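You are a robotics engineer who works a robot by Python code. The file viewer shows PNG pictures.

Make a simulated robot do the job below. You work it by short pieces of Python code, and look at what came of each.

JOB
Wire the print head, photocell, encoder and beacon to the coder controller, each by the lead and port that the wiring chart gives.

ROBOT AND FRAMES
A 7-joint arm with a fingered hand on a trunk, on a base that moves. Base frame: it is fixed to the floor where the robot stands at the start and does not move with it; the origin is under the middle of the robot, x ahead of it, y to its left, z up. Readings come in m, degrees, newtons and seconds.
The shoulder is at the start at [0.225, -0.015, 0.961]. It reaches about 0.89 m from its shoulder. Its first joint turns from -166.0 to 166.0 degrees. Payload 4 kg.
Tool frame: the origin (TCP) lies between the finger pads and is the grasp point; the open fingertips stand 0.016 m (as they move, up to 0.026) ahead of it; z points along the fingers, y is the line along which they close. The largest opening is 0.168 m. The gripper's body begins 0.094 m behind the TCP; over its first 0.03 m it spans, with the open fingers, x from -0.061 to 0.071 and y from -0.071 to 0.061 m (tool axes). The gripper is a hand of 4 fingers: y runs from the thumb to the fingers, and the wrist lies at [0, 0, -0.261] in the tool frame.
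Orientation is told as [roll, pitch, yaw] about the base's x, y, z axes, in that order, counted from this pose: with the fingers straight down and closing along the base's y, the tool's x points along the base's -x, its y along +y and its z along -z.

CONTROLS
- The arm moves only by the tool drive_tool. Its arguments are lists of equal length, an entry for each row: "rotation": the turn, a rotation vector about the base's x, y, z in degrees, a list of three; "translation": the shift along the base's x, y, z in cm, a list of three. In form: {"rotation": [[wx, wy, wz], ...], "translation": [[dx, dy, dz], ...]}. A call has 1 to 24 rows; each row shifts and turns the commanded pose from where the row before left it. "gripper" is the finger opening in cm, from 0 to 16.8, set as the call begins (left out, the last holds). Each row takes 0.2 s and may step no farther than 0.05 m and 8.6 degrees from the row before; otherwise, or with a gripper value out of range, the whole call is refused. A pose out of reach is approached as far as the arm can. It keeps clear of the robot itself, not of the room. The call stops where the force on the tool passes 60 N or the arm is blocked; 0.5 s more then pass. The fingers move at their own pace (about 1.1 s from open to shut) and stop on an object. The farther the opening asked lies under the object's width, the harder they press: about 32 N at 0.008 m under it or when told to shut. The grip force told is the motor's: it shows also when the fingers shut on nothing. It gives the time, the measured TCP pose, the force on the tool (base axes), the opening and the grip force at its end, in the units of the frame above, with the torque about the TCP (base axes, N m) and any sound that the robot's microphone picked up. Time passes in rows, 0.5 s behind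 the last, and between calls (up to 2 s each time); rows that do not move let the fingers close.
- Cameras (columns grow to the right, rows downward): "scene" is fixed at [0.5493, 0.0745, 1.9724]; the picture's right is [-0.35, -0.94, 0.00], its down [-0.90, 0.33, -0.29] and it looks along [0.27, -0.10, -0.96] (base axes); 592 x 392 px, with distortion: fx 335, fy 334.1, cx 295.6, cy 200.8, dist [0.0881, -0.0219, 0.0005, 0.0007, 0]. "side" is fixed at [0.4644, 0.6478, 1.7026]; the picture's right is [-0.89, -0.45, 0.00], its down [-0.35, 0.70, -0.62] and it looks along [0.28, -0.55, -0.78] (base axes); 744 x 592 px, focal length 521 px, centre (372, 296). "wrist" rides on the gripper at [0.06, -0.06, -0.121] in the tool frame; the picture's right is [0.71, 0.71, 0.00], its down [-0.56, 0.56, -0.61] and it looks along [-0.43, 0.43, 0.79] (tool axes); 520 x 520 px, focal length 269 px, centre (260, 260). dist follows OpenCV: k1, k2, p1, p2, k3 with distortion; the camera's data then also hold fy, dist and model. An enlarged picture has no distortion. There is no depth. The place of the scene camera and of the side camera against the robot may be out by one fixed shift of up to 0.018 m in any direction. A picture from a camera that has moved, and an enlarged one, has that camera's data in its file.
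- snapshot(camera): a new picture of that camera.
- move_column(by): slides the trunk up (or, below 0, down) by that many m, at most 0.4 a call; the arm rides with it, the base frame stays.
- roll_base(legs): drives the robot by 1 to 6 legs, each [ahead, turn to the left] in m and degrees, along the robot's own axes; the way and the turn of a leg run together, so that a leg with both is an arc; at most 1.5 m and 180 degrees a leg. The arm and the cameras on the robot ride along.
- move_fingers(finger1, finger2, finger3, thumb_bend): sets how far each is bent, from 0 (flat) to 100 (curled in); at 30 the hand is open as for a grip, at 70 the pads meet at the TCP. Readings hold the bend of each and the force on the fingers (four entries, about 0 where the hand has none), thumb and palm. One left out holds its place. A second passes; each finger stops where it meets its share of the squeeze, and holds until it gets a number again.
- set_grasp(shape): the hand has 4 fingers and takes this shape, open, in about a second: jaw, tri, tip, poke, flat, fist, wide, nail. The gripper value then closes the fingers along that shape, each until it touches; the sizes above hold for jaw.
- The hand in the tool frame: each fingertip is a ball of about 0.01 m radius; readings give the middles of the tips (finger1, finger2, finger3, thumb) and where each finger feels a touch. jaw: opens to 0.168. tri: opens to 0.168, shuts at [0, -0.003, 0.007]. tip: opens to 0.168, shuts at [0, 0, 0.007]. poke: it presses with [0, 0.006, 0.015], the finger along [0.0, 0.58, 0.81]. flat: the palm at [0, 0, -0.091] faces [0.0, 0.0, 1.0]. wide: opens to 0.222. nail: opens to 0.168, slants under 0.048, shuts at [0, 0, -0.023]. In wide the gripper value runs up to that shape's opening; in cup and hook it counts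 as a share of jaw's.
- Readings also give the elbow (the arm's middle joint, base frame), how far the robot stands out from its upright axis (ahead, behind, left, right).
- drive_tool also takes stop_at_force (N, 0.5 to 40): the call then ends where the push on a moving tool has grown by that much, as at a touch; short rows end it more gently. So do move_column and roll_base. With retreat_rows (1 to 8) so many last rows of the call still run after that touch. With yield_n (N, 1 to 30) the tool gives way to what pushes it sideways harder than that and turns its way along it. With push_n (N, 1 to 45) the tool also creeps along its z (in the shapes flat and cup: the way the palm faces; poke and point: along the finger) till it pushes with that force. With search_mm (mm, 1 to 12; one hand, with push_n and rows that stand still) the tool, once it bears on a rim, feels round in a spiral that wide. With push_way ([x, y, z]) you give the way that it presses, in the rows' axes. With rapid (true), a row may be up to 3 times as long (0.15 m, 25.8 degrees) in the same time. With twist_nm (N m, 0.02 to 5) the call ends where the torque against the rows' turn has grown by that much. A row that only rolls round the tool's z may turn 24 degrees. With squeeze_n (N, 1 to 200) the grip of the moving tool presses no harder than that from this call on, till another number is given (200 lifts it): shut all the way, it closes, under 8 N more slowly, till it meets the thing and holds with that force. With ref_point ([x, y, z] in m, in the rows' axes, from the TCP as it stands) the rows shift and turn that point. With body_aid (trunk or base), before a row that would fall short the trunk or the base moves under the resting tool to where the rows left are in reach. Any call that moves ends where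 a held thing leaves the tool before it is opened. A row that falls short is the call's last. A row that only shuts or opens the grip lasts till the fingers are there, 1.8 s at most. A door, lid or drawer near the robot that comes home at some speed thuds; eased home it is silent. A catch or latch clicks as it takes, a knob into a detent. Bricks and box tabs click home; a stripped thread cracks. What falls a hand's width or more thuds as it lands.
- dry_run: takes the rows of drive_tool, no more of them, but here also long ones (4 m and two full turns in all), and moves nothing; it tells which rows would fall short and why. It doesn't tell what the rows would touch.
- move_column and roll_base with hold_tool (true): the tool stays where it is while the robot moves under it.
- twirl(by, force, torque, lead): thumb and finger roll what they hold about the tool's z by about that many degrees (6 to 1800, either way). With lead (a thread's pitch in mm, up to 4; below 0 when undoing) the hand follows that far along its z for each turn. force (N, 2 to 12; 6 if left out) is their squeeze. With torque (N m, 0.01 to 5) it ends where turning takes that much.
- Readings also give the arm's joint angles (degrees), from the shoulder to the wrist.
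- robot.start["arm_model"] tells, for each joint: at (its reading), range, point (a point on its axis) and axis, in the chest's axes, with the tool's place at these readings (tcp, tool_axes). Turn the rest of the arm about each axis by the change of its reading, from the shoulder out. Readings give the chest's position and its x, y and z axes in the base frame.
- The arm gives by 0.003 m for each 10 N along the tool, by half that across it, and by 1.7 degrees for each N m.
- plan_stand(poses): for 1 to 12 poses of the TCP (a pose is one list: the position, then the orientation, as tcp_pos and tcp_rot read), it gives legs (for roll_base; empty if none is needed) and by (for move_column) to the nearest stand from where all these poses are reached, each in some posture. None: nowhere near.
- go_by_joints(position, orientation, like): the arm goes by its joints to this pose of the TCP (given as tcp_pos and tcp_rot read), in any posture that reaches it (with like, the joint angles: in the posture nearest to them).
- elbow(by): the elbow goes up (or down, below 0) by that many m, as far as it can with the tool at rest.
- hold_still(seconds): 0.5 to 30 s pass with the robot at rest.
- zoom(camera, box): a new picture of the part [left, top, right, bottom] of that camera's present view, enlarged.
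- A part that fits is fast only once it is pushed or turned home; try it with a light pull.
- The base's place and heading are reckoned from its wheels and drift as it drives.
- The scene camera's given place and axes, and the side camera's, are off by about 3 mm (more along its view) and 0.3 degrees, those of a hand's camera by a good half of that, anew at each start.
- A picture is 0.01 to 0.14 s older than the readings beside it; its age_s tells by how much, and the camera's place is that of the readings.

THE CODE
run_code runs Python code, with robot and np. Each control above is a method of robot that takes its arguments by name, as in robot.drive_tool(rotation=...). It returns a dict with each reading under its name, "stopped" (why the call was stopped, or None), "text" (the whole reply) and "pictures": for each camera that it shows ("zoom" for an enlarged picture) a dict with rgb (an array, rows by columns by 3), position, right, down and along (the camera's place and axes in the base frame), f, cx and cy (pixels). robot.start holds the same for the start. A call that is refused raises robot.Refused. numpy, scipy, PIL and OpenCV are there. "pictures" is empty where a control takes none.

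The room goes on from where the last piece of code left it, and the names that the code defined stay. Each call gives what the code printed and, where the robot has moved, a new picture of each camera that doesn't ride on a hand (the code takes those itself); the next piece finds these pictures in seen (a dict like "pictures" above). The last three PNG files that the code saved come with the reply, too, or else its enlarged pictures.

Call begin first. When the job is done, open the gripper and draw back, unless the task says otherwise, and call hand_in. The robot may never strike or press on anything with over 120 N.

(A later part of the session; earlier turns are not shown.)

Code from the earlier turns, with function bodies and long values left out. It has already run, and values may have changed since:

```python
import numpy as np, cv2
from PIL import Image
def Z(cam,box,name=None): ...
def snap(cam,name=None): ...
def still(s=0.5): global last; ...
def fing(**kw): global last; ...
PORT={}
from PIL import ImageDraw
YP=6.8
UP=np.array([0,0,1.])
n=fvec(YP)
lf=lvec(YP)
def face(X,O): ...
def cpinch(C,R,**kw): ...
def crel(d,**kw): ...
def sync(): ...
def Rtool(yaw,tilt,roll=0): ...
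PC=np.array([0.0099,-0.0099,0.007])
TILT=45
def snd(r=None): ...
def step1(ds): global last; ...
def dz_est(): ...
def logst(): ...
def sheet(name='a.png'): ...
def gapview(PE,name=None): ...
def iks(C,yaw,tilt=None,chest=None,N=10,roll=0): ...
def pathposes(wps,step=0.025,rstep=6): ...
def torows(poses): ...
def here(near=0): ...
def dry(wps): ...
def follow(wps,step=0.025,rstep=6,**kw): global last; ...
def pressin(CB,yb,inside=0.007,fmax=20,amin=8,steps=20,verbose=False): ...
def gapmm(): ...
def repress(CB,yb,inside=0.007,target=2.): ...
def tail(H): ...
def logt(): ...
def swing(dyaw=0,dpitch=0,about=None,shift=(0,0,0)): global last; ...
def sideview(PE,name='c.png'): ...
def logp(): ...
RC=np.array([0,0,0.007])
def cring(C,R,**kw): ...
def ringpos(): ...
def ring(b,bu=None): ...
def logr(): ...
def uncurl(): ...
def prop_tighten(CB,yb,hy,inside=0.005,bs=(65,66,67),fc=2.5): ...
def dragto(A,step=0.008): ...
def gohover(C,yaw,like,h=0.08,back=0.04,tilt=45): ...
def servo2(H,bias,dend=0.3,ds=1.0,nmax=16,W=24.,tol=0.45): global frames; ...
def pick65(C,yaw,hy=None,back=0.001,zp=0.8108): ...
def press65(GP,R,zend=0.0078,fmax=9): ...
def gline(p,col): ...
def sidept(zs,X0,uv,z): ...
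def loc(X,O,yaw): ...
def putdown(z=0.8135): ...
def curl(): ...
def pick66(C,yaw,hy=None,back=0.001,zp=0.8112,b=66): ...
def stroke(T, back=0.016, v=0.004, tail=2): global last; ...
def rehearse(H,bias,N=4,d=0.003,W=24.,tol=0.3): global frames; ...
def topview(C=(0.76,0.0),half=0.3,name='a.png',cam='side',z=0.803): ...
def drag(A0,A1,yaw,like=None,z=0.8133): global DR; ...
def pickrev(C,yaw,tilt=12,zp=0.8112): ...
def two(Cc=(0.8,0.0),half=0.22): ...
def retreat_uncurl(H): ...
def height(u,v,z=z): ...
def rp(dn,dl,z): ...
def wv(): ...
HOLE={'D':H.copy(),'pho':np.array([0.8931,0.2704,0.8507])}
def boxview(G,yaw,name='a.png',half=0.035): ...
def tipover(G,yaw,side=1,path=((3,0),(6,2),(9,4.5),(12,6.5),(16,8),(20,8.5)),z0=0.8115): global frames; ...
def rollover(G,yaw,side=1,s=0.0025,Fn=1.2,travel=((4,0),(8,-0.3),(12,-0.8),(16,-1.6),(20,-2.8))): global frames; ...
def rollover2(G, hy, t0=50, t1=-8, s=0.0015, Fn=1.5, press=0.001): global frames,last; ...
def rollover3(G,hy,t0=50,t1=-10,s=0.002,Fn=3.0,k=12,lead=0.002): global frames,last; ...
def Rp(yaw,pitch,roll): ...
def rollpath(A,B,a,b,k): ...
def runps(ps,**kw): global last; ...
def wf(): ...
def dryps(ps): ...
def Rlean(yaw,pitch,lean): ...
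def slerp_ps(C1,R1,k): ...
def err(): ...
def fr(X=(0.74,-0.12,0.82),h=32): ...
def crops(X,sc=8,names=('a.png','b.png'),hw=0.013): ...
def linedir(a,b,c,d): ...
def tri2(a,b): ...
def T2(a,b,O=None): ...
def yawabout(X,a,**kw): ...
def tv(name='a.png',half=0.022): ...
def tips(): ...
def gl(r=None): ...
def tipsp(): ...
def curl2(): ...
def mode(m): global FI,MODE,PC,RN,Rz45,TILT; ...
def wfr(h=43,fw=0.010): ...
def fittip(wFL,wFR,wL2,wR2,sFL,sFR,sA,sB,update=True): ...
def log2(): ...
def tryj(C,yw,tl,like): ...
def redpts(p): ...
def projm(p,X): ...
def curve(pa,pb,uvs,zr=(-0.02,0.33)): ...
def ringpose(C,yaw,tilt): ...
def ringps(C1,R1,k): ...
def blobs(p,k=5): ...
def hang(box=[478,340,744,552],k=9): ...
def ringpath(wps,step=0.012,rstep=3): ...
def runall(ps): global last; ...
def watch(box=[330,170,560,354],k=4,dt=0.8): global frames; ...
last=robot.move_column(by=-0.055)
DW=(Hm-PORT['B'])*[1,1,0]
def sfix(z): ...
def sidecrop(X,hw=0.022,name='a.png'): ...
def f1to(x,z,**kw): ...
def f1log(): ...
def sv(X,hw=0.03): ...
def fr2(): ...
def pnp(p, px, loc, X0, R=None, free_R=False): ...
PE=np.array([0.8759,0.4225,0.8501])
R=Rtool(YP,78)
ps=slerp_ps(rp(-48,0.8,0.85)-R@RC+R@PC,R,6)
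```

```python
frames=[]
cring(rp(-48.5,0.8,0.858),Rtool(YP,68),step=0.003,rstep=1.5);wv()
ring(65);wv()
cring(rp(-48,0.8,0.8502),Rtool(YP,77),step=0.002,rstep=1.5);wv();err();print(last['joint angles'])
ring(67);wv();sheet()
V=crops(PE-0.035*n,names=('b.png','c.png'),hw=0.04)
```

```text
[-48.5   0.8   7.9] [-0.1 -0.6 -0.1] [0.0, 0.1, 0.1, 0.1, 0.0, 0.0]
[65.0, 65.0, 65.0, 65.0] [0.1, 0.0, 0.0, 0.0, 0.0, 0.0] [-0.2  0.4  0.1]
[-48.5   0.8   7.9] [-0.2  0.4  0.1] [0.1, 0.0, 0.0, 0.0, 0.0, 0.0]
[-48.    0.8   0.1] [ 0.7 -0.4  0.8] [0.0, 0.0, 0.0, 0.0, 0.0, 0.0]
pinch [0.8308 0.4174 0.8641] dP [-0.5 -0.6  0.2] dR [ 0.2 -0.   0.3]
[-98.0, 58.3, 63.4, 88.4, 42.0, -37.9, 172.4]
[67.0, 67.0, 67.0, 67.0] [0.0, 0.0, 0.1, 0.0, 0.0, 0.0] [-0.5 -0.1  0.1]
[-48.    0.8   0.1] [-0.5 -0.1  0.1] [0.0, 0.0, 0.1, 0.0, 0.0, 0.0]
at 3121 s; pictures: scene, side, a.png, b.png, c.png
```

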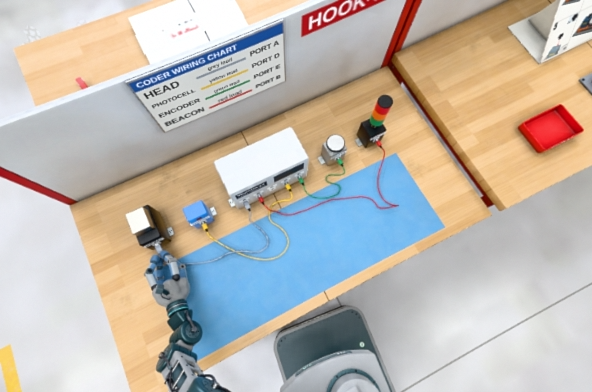

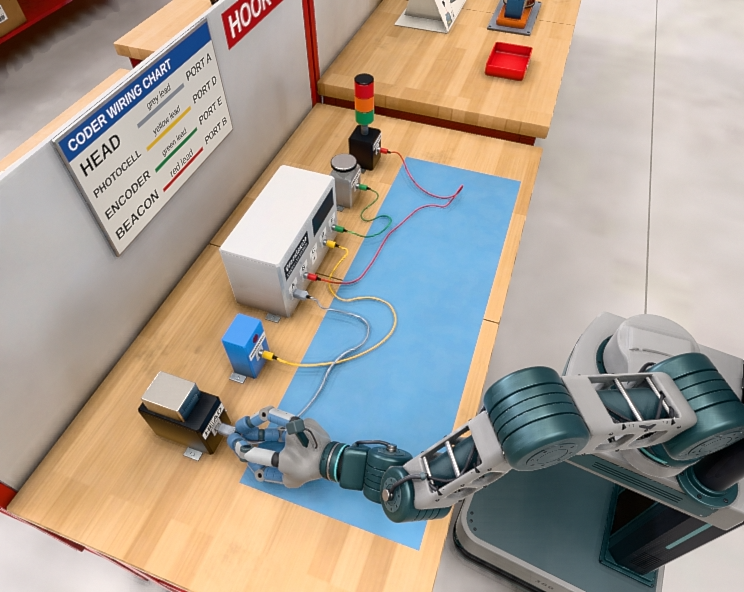

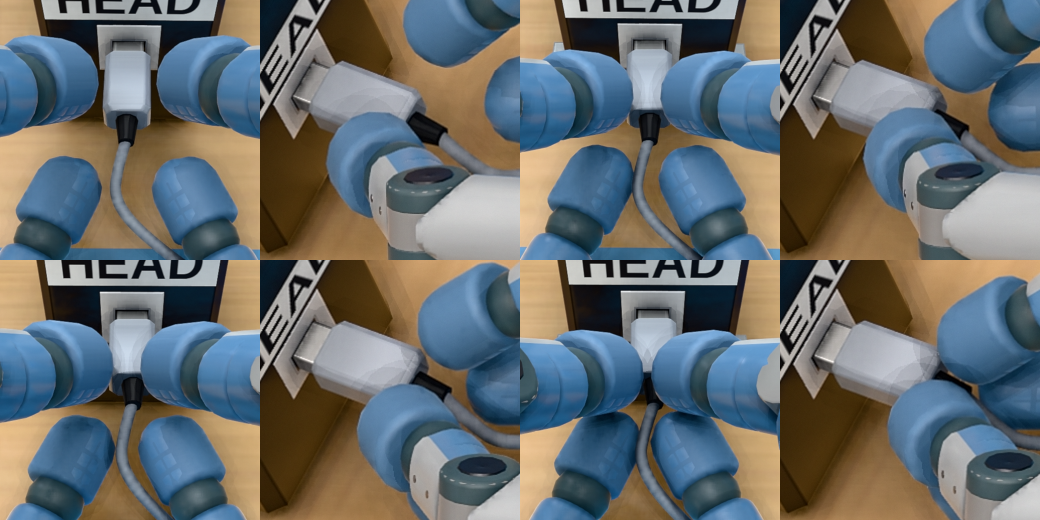

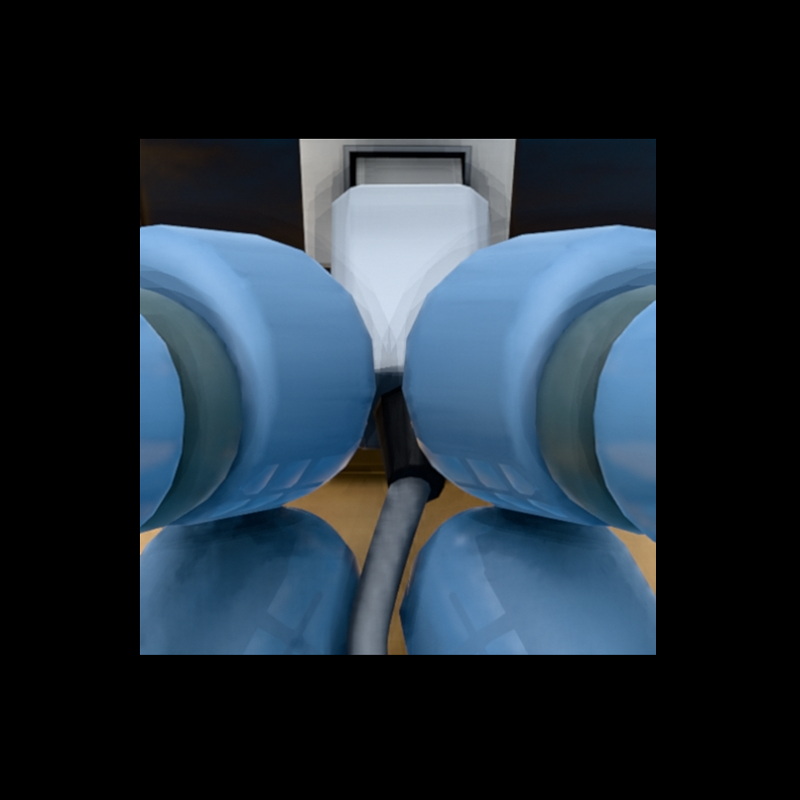

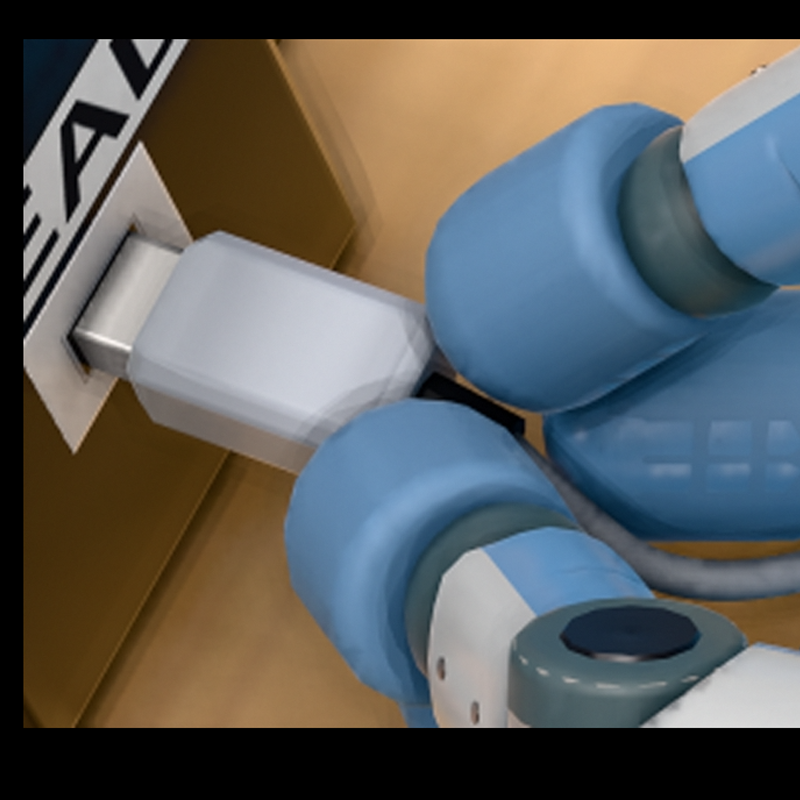

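```python
frames=[]
step1(-0.002*lf+0.001*n);logr();print(last['joint angles'],[k for k in last if 'reach' in k])
ring(68);logr()
step1(0.002*n);logr();err()
V=crops(PE-0.035*n,names=('b.png','c.png'),hw=0.04);sheet()
```

```text
ring [-47.   -1.2   0.1] F [-0.   0.4 -0.2] fing [0.0, 0.1, 0.0] 0.1 [67.0, 67.0, 67.0, 67.0] []
[-99.8, 60.9, 63.7, 86.9, 40.6, -37.5, 170.7] []
[68.0, 68.0, 67.0, 68.0] [0.1, 0.1, 0.0, 0.1, 0.0, 0.0] [-0.5  0.1 -0.2]
ring [-47.   -1.2   0.1] F [-0.5  0.1 -0.2] fing [0.1, 0.1, 0.0] 0.0 [68.0, 68.0, 67.0, 68.0] []
ring [-45.   -1.2   0.1] F [-1.2  0.2 -0.4] fing [0.0, 0.2, 0.1] 0.1 [68.0, 68.0, 68.0, 68.0] []
pinch [0.8328 0.4174 0.8644] dP [-1.7  1.   0.5] dR [0.1 0.1 0.2]
at 3124 s; pictures: scene, side, b.png, c.png, a.png
```

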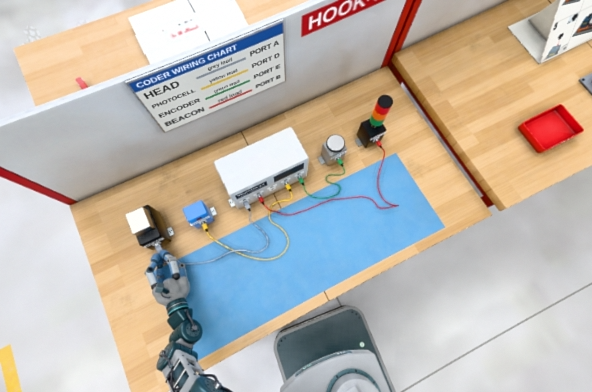

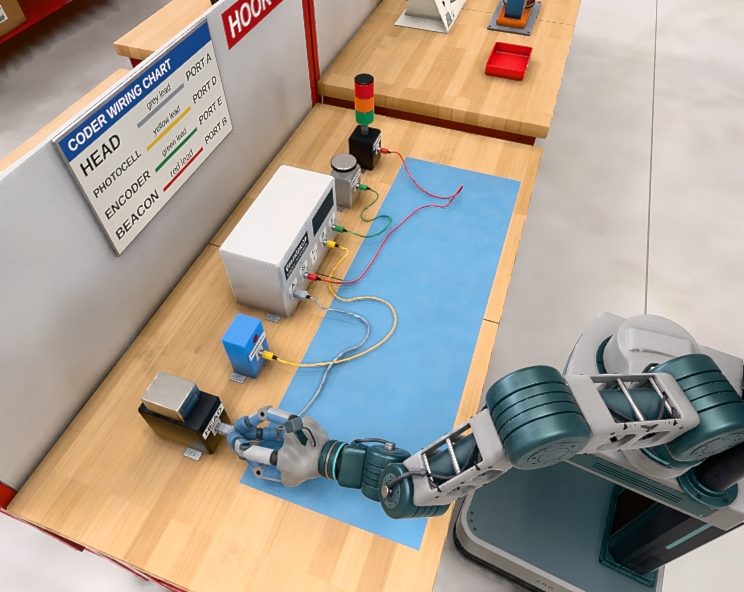

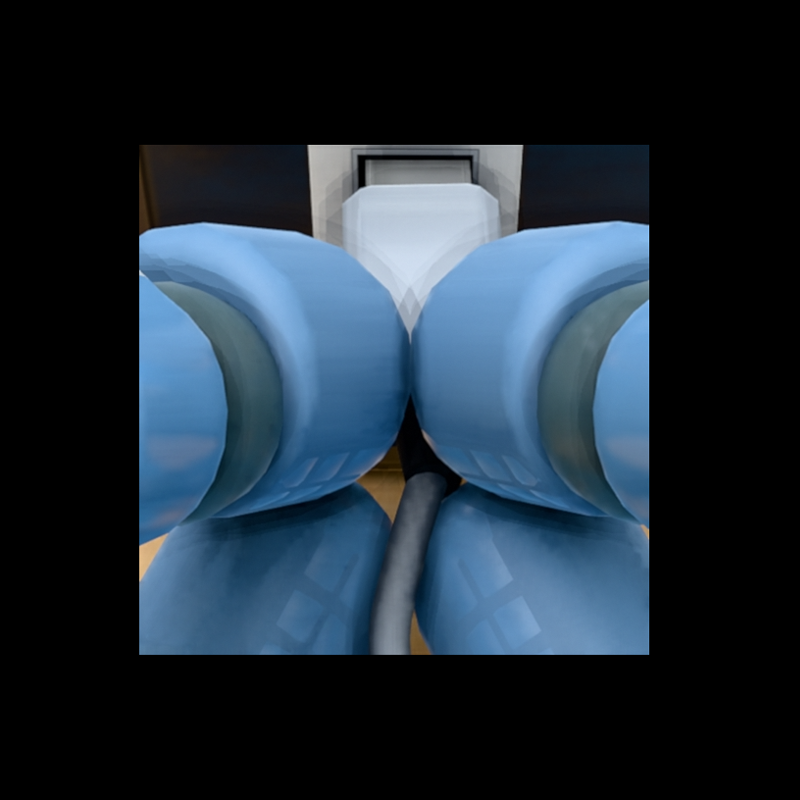

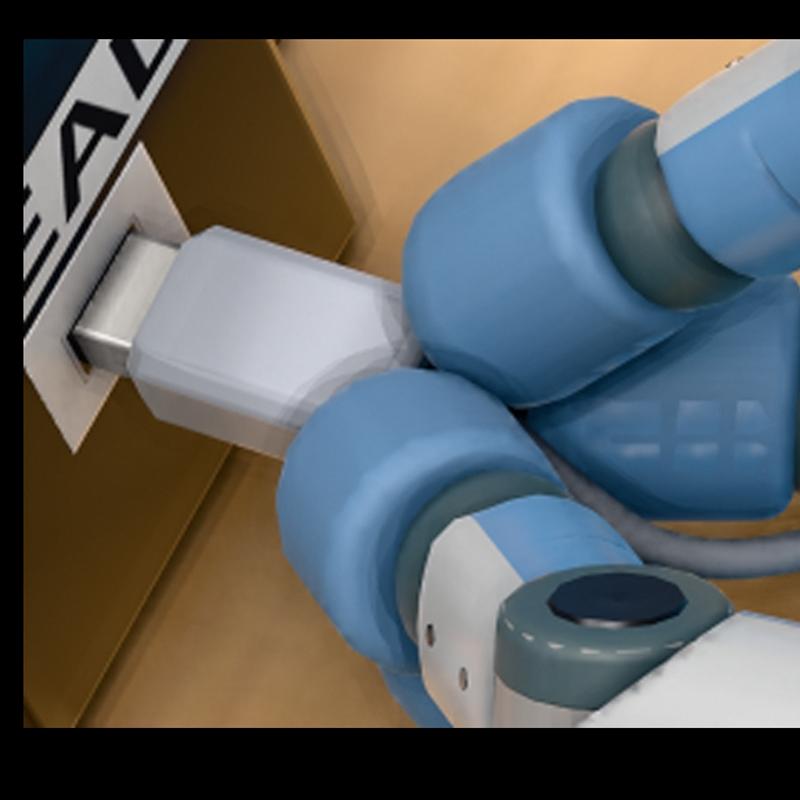

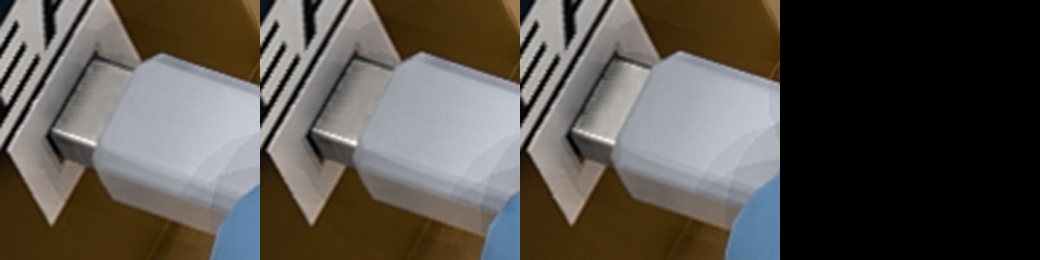

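```python
frames=[]
step1(0.0005*n-0.0004*lf);ring(70);logr()
for i in range(15):
    step1(0.001*n);F=logr()
    if F[0]<-19 or abs(F[1])>6 or abs(F[2])>8 or snd(): break
sheet()
```

```text
[69.0, 69.0, 68.0, 69.0] [8.2, 3.5, 0.0, 0.0, 10.0, 0.1] [-2.1  0.   0.4]
ring [-44.5  -1.6   0.1] F [-2.1  0.   0.4] fing [8.2, 3.5, 0.0] 10.0 [69.0, 69.0, 68.0, 69.0] []
ring [-43.5  -1.6   0.1] F [-3.2  0.9  1.7] fing [5.9, 5.7, 0.1] 9.4 [69.0, 69.0, 68.0, 70.0] []
ring [-42.5  -1.6   0.1] F [-4.2  1.   2.4] fing [6.6, 3.5, 0.0] 12.1 [69.0, 69.0, 68.0, 70.0] []
ring [-41.5  -1.6   0.1] F [-7.   0.1  2.5] fing [9.4, 6.7, 0.8] 7.2 [69.0, 68.0, 67.0, 70.0] []
ring [-40.5  -1.6   0.1] F [-5.4  0.4  2.9] fing [6.8, 3.9, 0.7] 5.6 [69.0, 68.0, 68.0, 70.0] []
ring [-39.5  -1.6   0.1] F [-6.7  0.3  2.9] fing [9.9, 5.2, 2.2] 10.3 [69.0, 69.0, 69.0, 70.0] []
ring [-38.5  -1.6   0.1] F [-8.8 -1.1  3. ] fing [10.6, 6.4, 3.2] 8.3 [69.0, 69.0, 69.0, 70.0] []
ring [-37.5  -1.6   0.1] F [-10.4  -0.4   3.8] fing [9.5, 2.8, 1.1] 7.7 [69.0, 68.0, 68.0, 70.0] []
ring [-36.5  -1.6   0.1] F [-7.3  1.1  3.4] fing [7.5, 4.4, 1.4] 7.8 [69.0, 69.0, 69.0, 70.0] ['heard: snap']
at 3136 s; pictures: scene, side, a.png
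```

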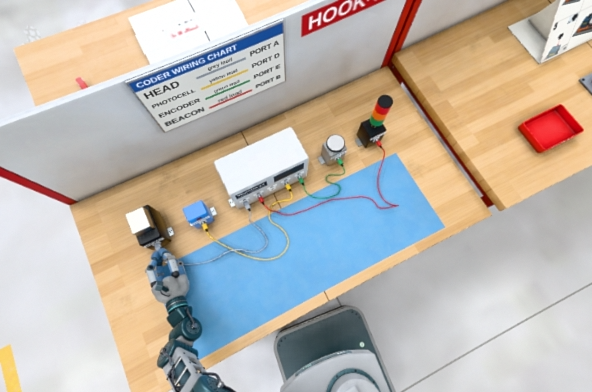

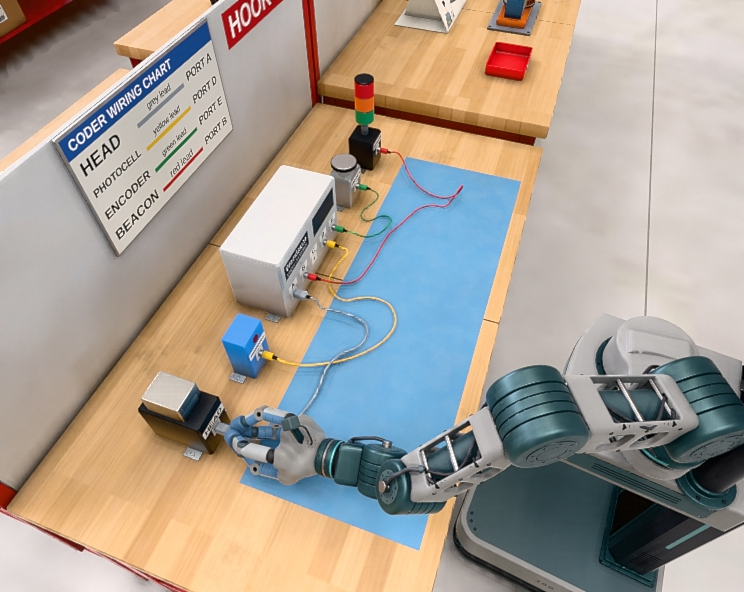

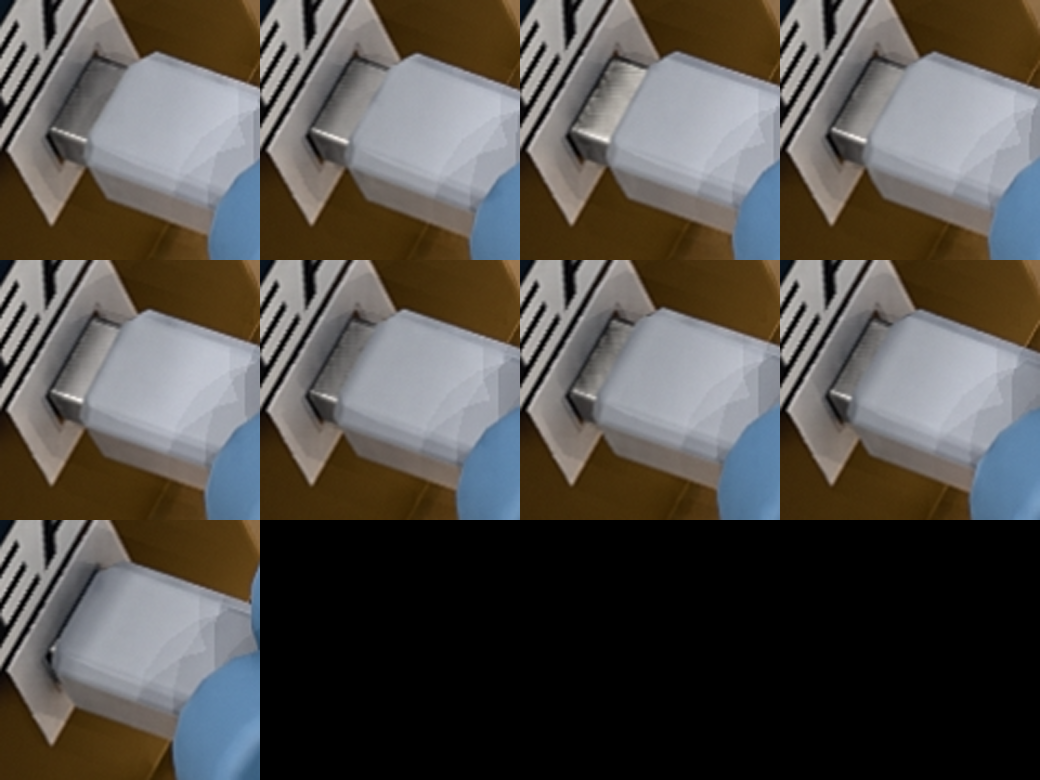

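```python
frames=[]
for i in range(8):
    step1(0.001*n+(0.0004*UP if i<2 else 0*UP));F=logr()
    if F[0]<-17 or abs(F[1])>6 or abs(F[2])>8: break
step1(-0.003*n);logr();step1(-0.003*n);logr()
ring(66);logr()
sheet()
```

```text
ring [-35.5  -1.6   0.5] F [-6.8 -0.3  2.8] fing [9.7, 5.3, 1.8] 8.8 [69.0, 69.0, 69.0, 69.0] []
ring [-34.5  -1.6   0.9] F [-6.9 -0.8  3. ] fing [10.3, 5.5, 1.7] 9.1 [69.0, 69.0, 69.0, 69.0] []
ring [-33.5  -1.6   0.9] F [-12.4  -1.4   3.6] fing [11.7, 6.1, 2.2] 8.5 [69.0, 69.0, 68.0, 70.0] []
ring [-32.5  -1.6   0.9] F [-11.2  -0.4   2.5] fing [11.3, 4.8, 2.5] 10.8 [69.0, 69.0, 69.0, 70.0] []
ring [-31.5  -1.6   0.9] F [-12.6  -0.3   2.8] fing [12.0, 5.0, 2.3] 11.1 [69.0, 69.0, 69.0, 70.0] []
ring [-30.5  -1.6   0.9] F [-16.4  -1.    3. ] fing [9.5, 6.9, 3.1] 14.1 [69.0, 68.0, 69.0, 70.0] []
ring [-29.5  -1.6   0.9] F [-17.1  -1.5   3.4] fing [8.7, 6.5, 3.4] 12.9 [69.0, 68.0, 68.0, 70.0] []
ring [-32.5  -1.6   0.9] F [-11.9  -0.3   3.8] fing [8.5, 6.6, 4.0] 13.1 [69.0, 69.0, 69.0, 70.0] []
ring [-35.5  -1.6   0.9] F [-5.3  1.2  1.9] fing [5.6, 6.0, 3.7] 10.0 [69.0, 69.0, 69.0, 70.0] []
[65.0, 66.0, 66.0, 65.0] [0.1, 0.0, 0.0, 0.0, 0.0, 0.0] [-2.   0.8  0.6]
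ring [-35.5  -1.6   0.9] F [-2.   0.8  0.6] fing [0.1, 0.0, 0.0] 0.0 [65.0, 66.0, 66.0, 65.0] []
at 3147 s; pictures: scene, side, a.png
```

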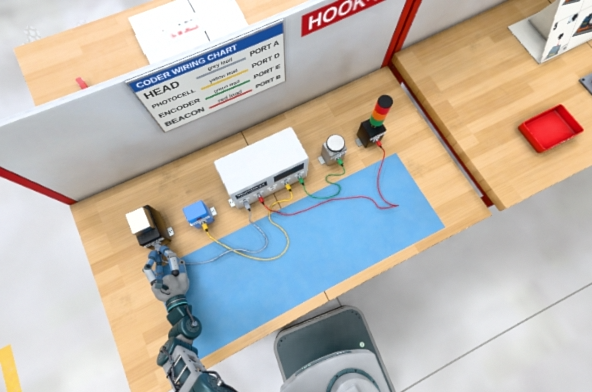

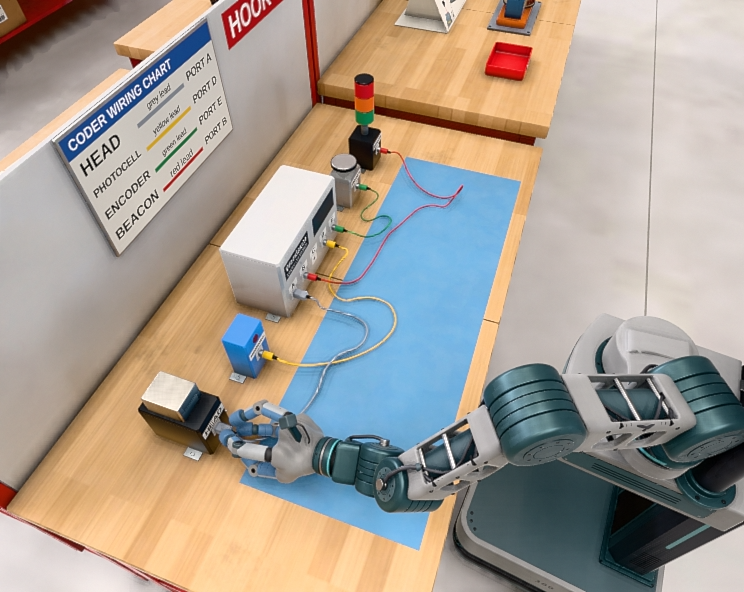

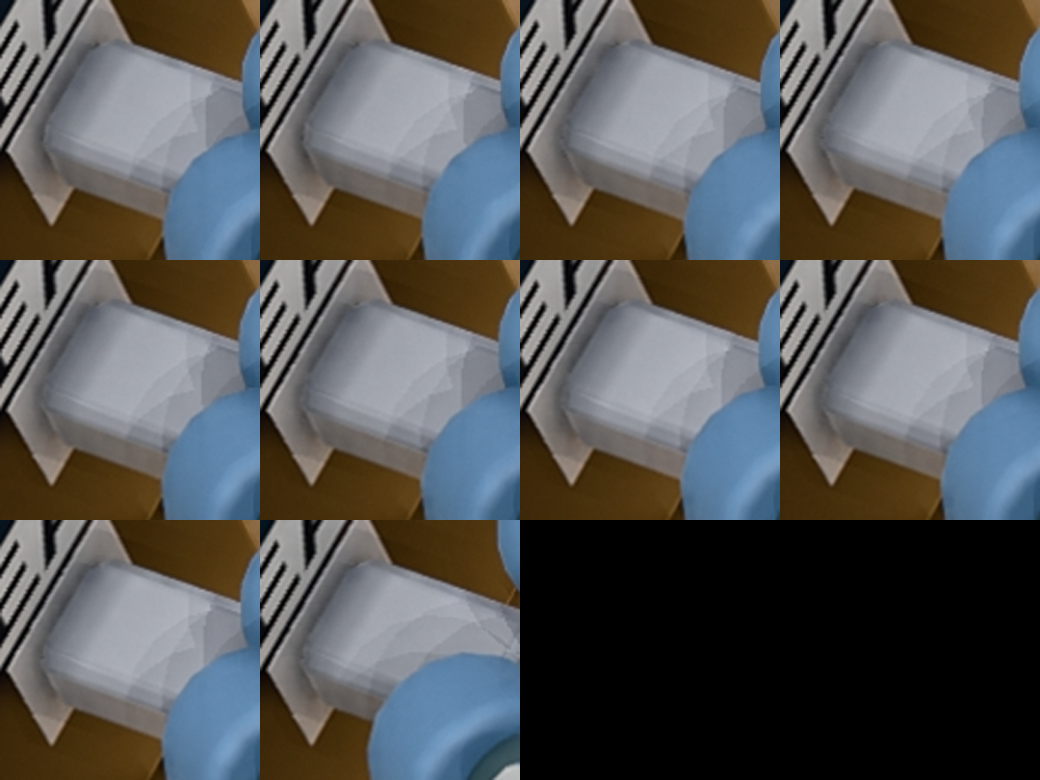

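```python
frames=[]
cring(rp(-47,-0.5,0.854),Rtool(YP,69),step=0.003,rstep=2);ring(62);wv()
cring(rp(-50,0,0.875),Rtool(YP,66),step=0.004);wv()
cring(rp(-60,0,0.91),Rtool(YP,62),step=0.006);wv()
cring(rp(-130,-30,0.99),Rtool(12,52),step=0.02)
follow([here(10),(np.array([0.66,0.1,1.05]),10,45),(np.array([0.60,-0.15,1.05]),0,45)],step=0.03,rstep=4)
pts={'head':HOLE['head'],'A':PORT['A']+DW,'pho':PORT['pho']+DW,'D':PORT['D']+DW,'enc':PORT['enc']+DW,'E':PORT['E']+DW,'bea':HOLE['bea']+[0.004,0,0],'B':HOLE['B']}
ims=[]
for k,X in pts.items():
    p=sidecrop(X-0.012*n,0.026,'d.png');im=Image.fromarray(p['rgb']).resize((400,400),Image.LANCZOS);ImageDraw.Draw(im).text((5,385),k,fill=(255,255,0));ims.append(np.array(im))
Image.fromarray(np.vstack([np.hstack(ims[0::2]),np.hstack(ims[1::2])])).save('b.png')
z=Z('side',[40,15,300,265]);Image.fromarray(z['rgb']).save('a.png')
topview((0.82,0.0),0.5,'c.png');
```

```text
[62.0, 62.0, 62.0, 62.0] [0.0, 0.0, 0.0, 0.1, 0.0, 0.0] [ 0.2 -0.   0. ]
[-47.   -0.5   3.9] [ 0.2 -0.   0. ] [0.0, 0.0, 0.0, 0.1, 0.0, 0.0]
[-50.   -0.   24.9] [ 0.6 -0.2  0.6] [0.0, 0.0, 0.0, 0.0, 0.1, 0.0]
[-60.   -0.   59.9] [-0.3  0.1 -0.5] [0.0, 0.1, 0.0, 0.0, 0.1, 0.0]
[100.4, -106.6, -29.4, 138.4, 4.9, 26.1, 136.9]
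at 3161 s; pictures: scene, side, b.png, a.png, c.png
```

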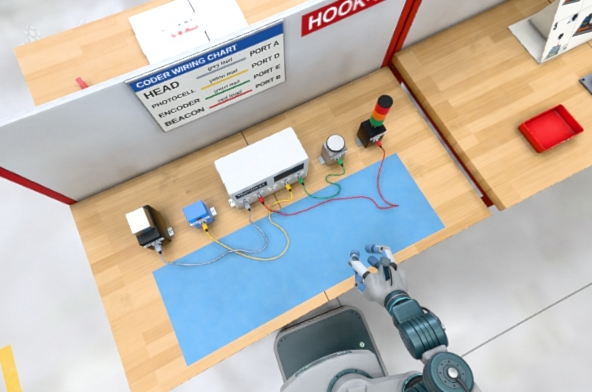

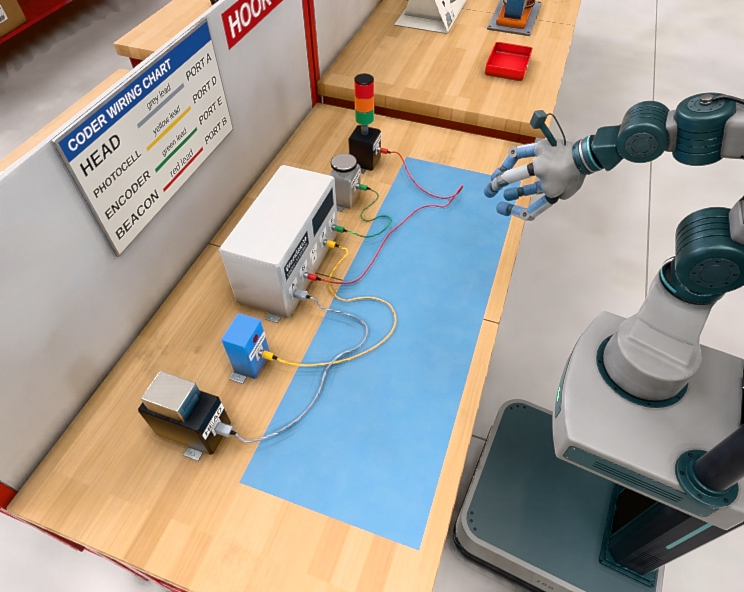

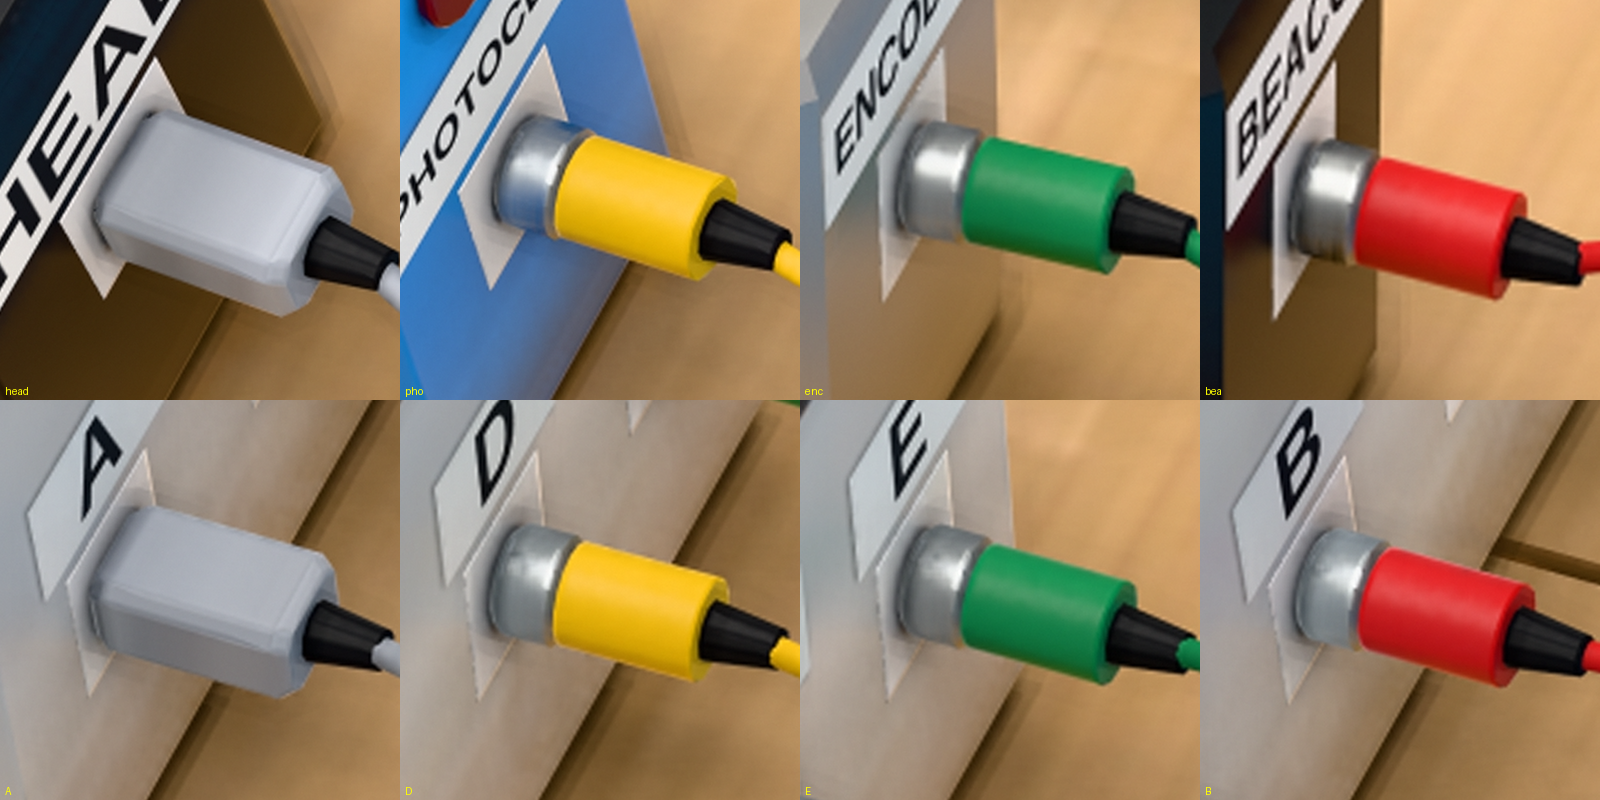

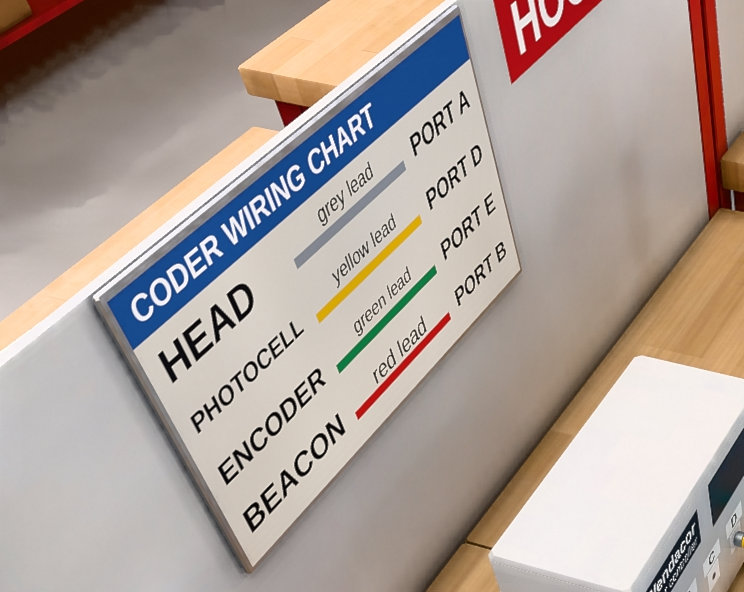

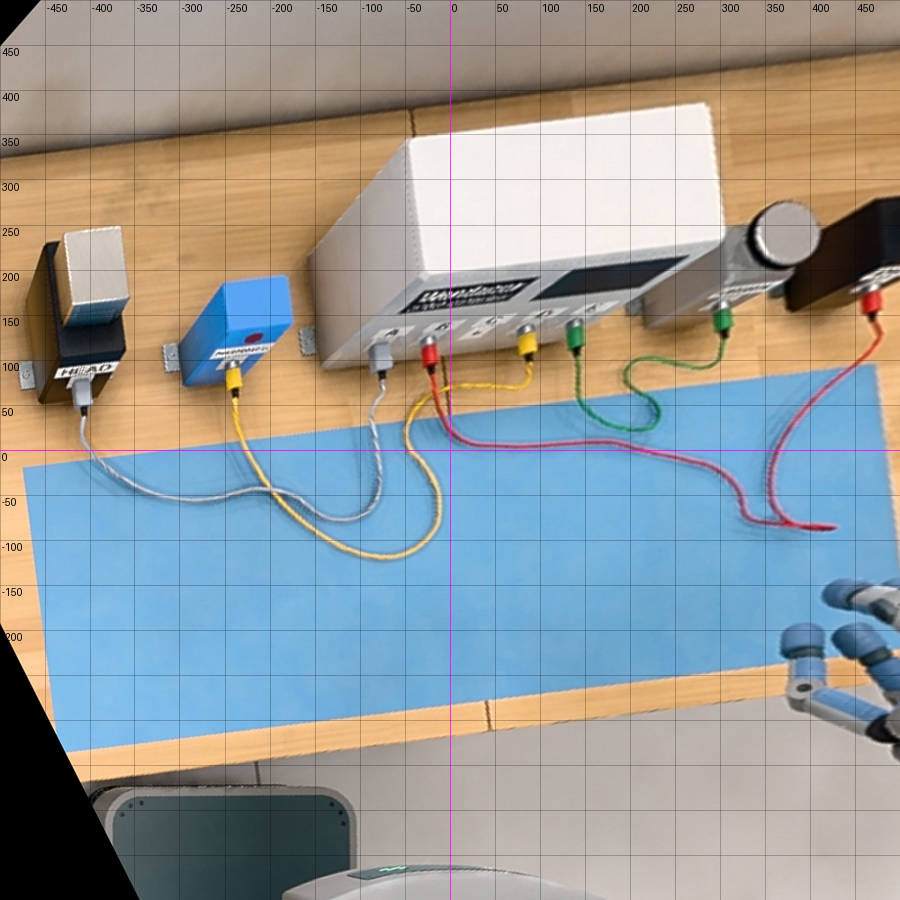

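```python
fing(finger1=30,finger2=30,finger3=30,thumb_bend=30);still(5.0);print(last['bend'],last['force'],last['tcp_pos'],snd())
a=robot.start['pictures']['side']['rgb'];b=snap('side')['rgb'];Image.fromarray(np.hstack([a,b])).save('a.png')
a=robot.start['pictures']['scene']['rgb'];b=snap('scene')['rgb'];Image.fromarray(np.hstack([a,b])).save('c.png')
ims=[]
for k,X in pts.items():
    p=sidecrop(X-0.012*n,0.026,'d.png');im=Image.fromarray(p['rgb']).resize((300,300),Image.LANCZOS);ims.append(np.array(im))
Image.fromarray(np.vstack([np.hstack(ims[0::2]),np.hstack(ims[1::2])])).save('b.png')
Image.open('a.png').save('a.png');Image.open('c.png').save('c.png')
```

```text
[30.0, 30.0, 30.0, 30.0] [-0.7, -0.4, -0.1] [0.5844, -0.1506, 1.0478] []
at 3167 s; pictures: scene, side, b.png, a.png, c.png
```

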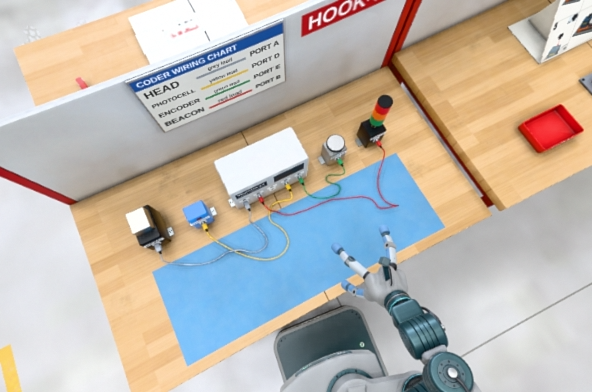

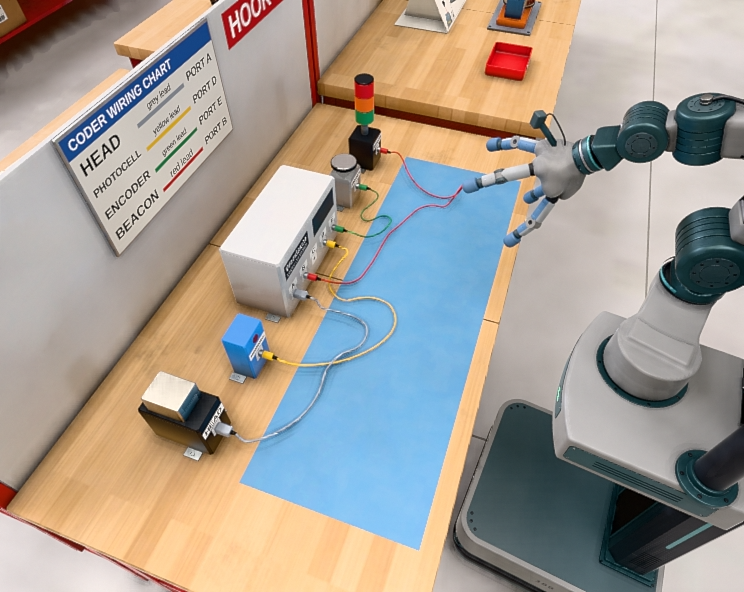

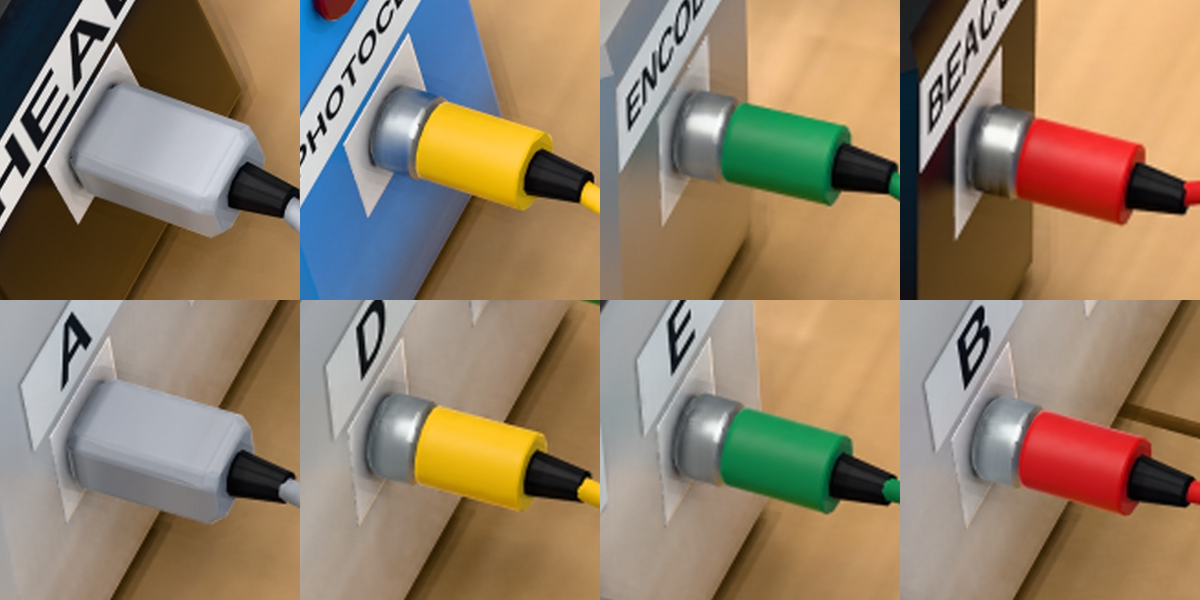

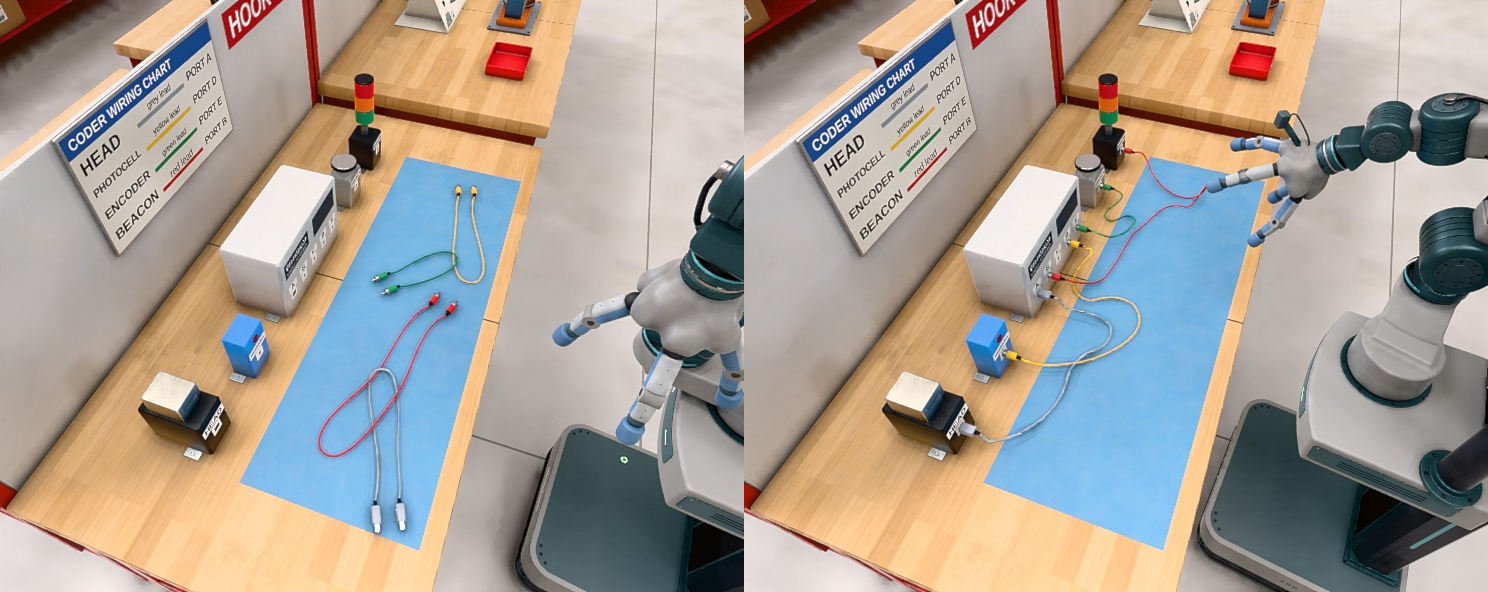

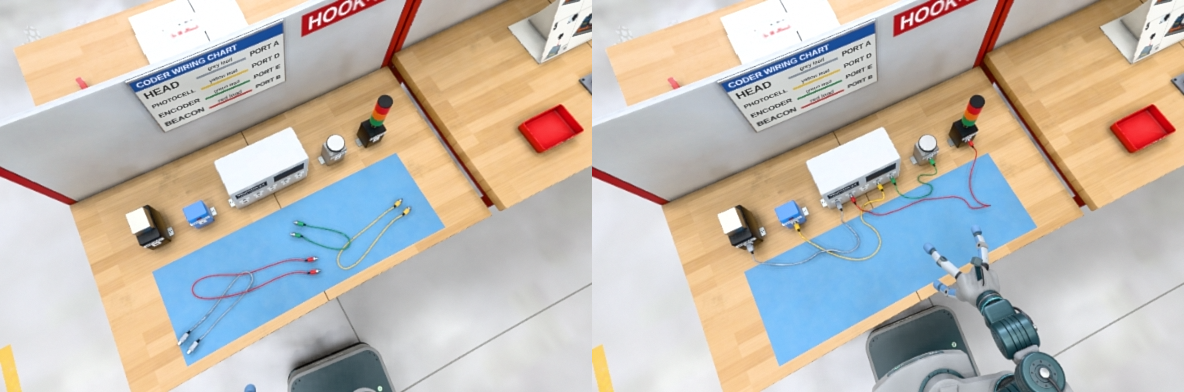

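Request:
hand_in()

```text
Handed in.
```

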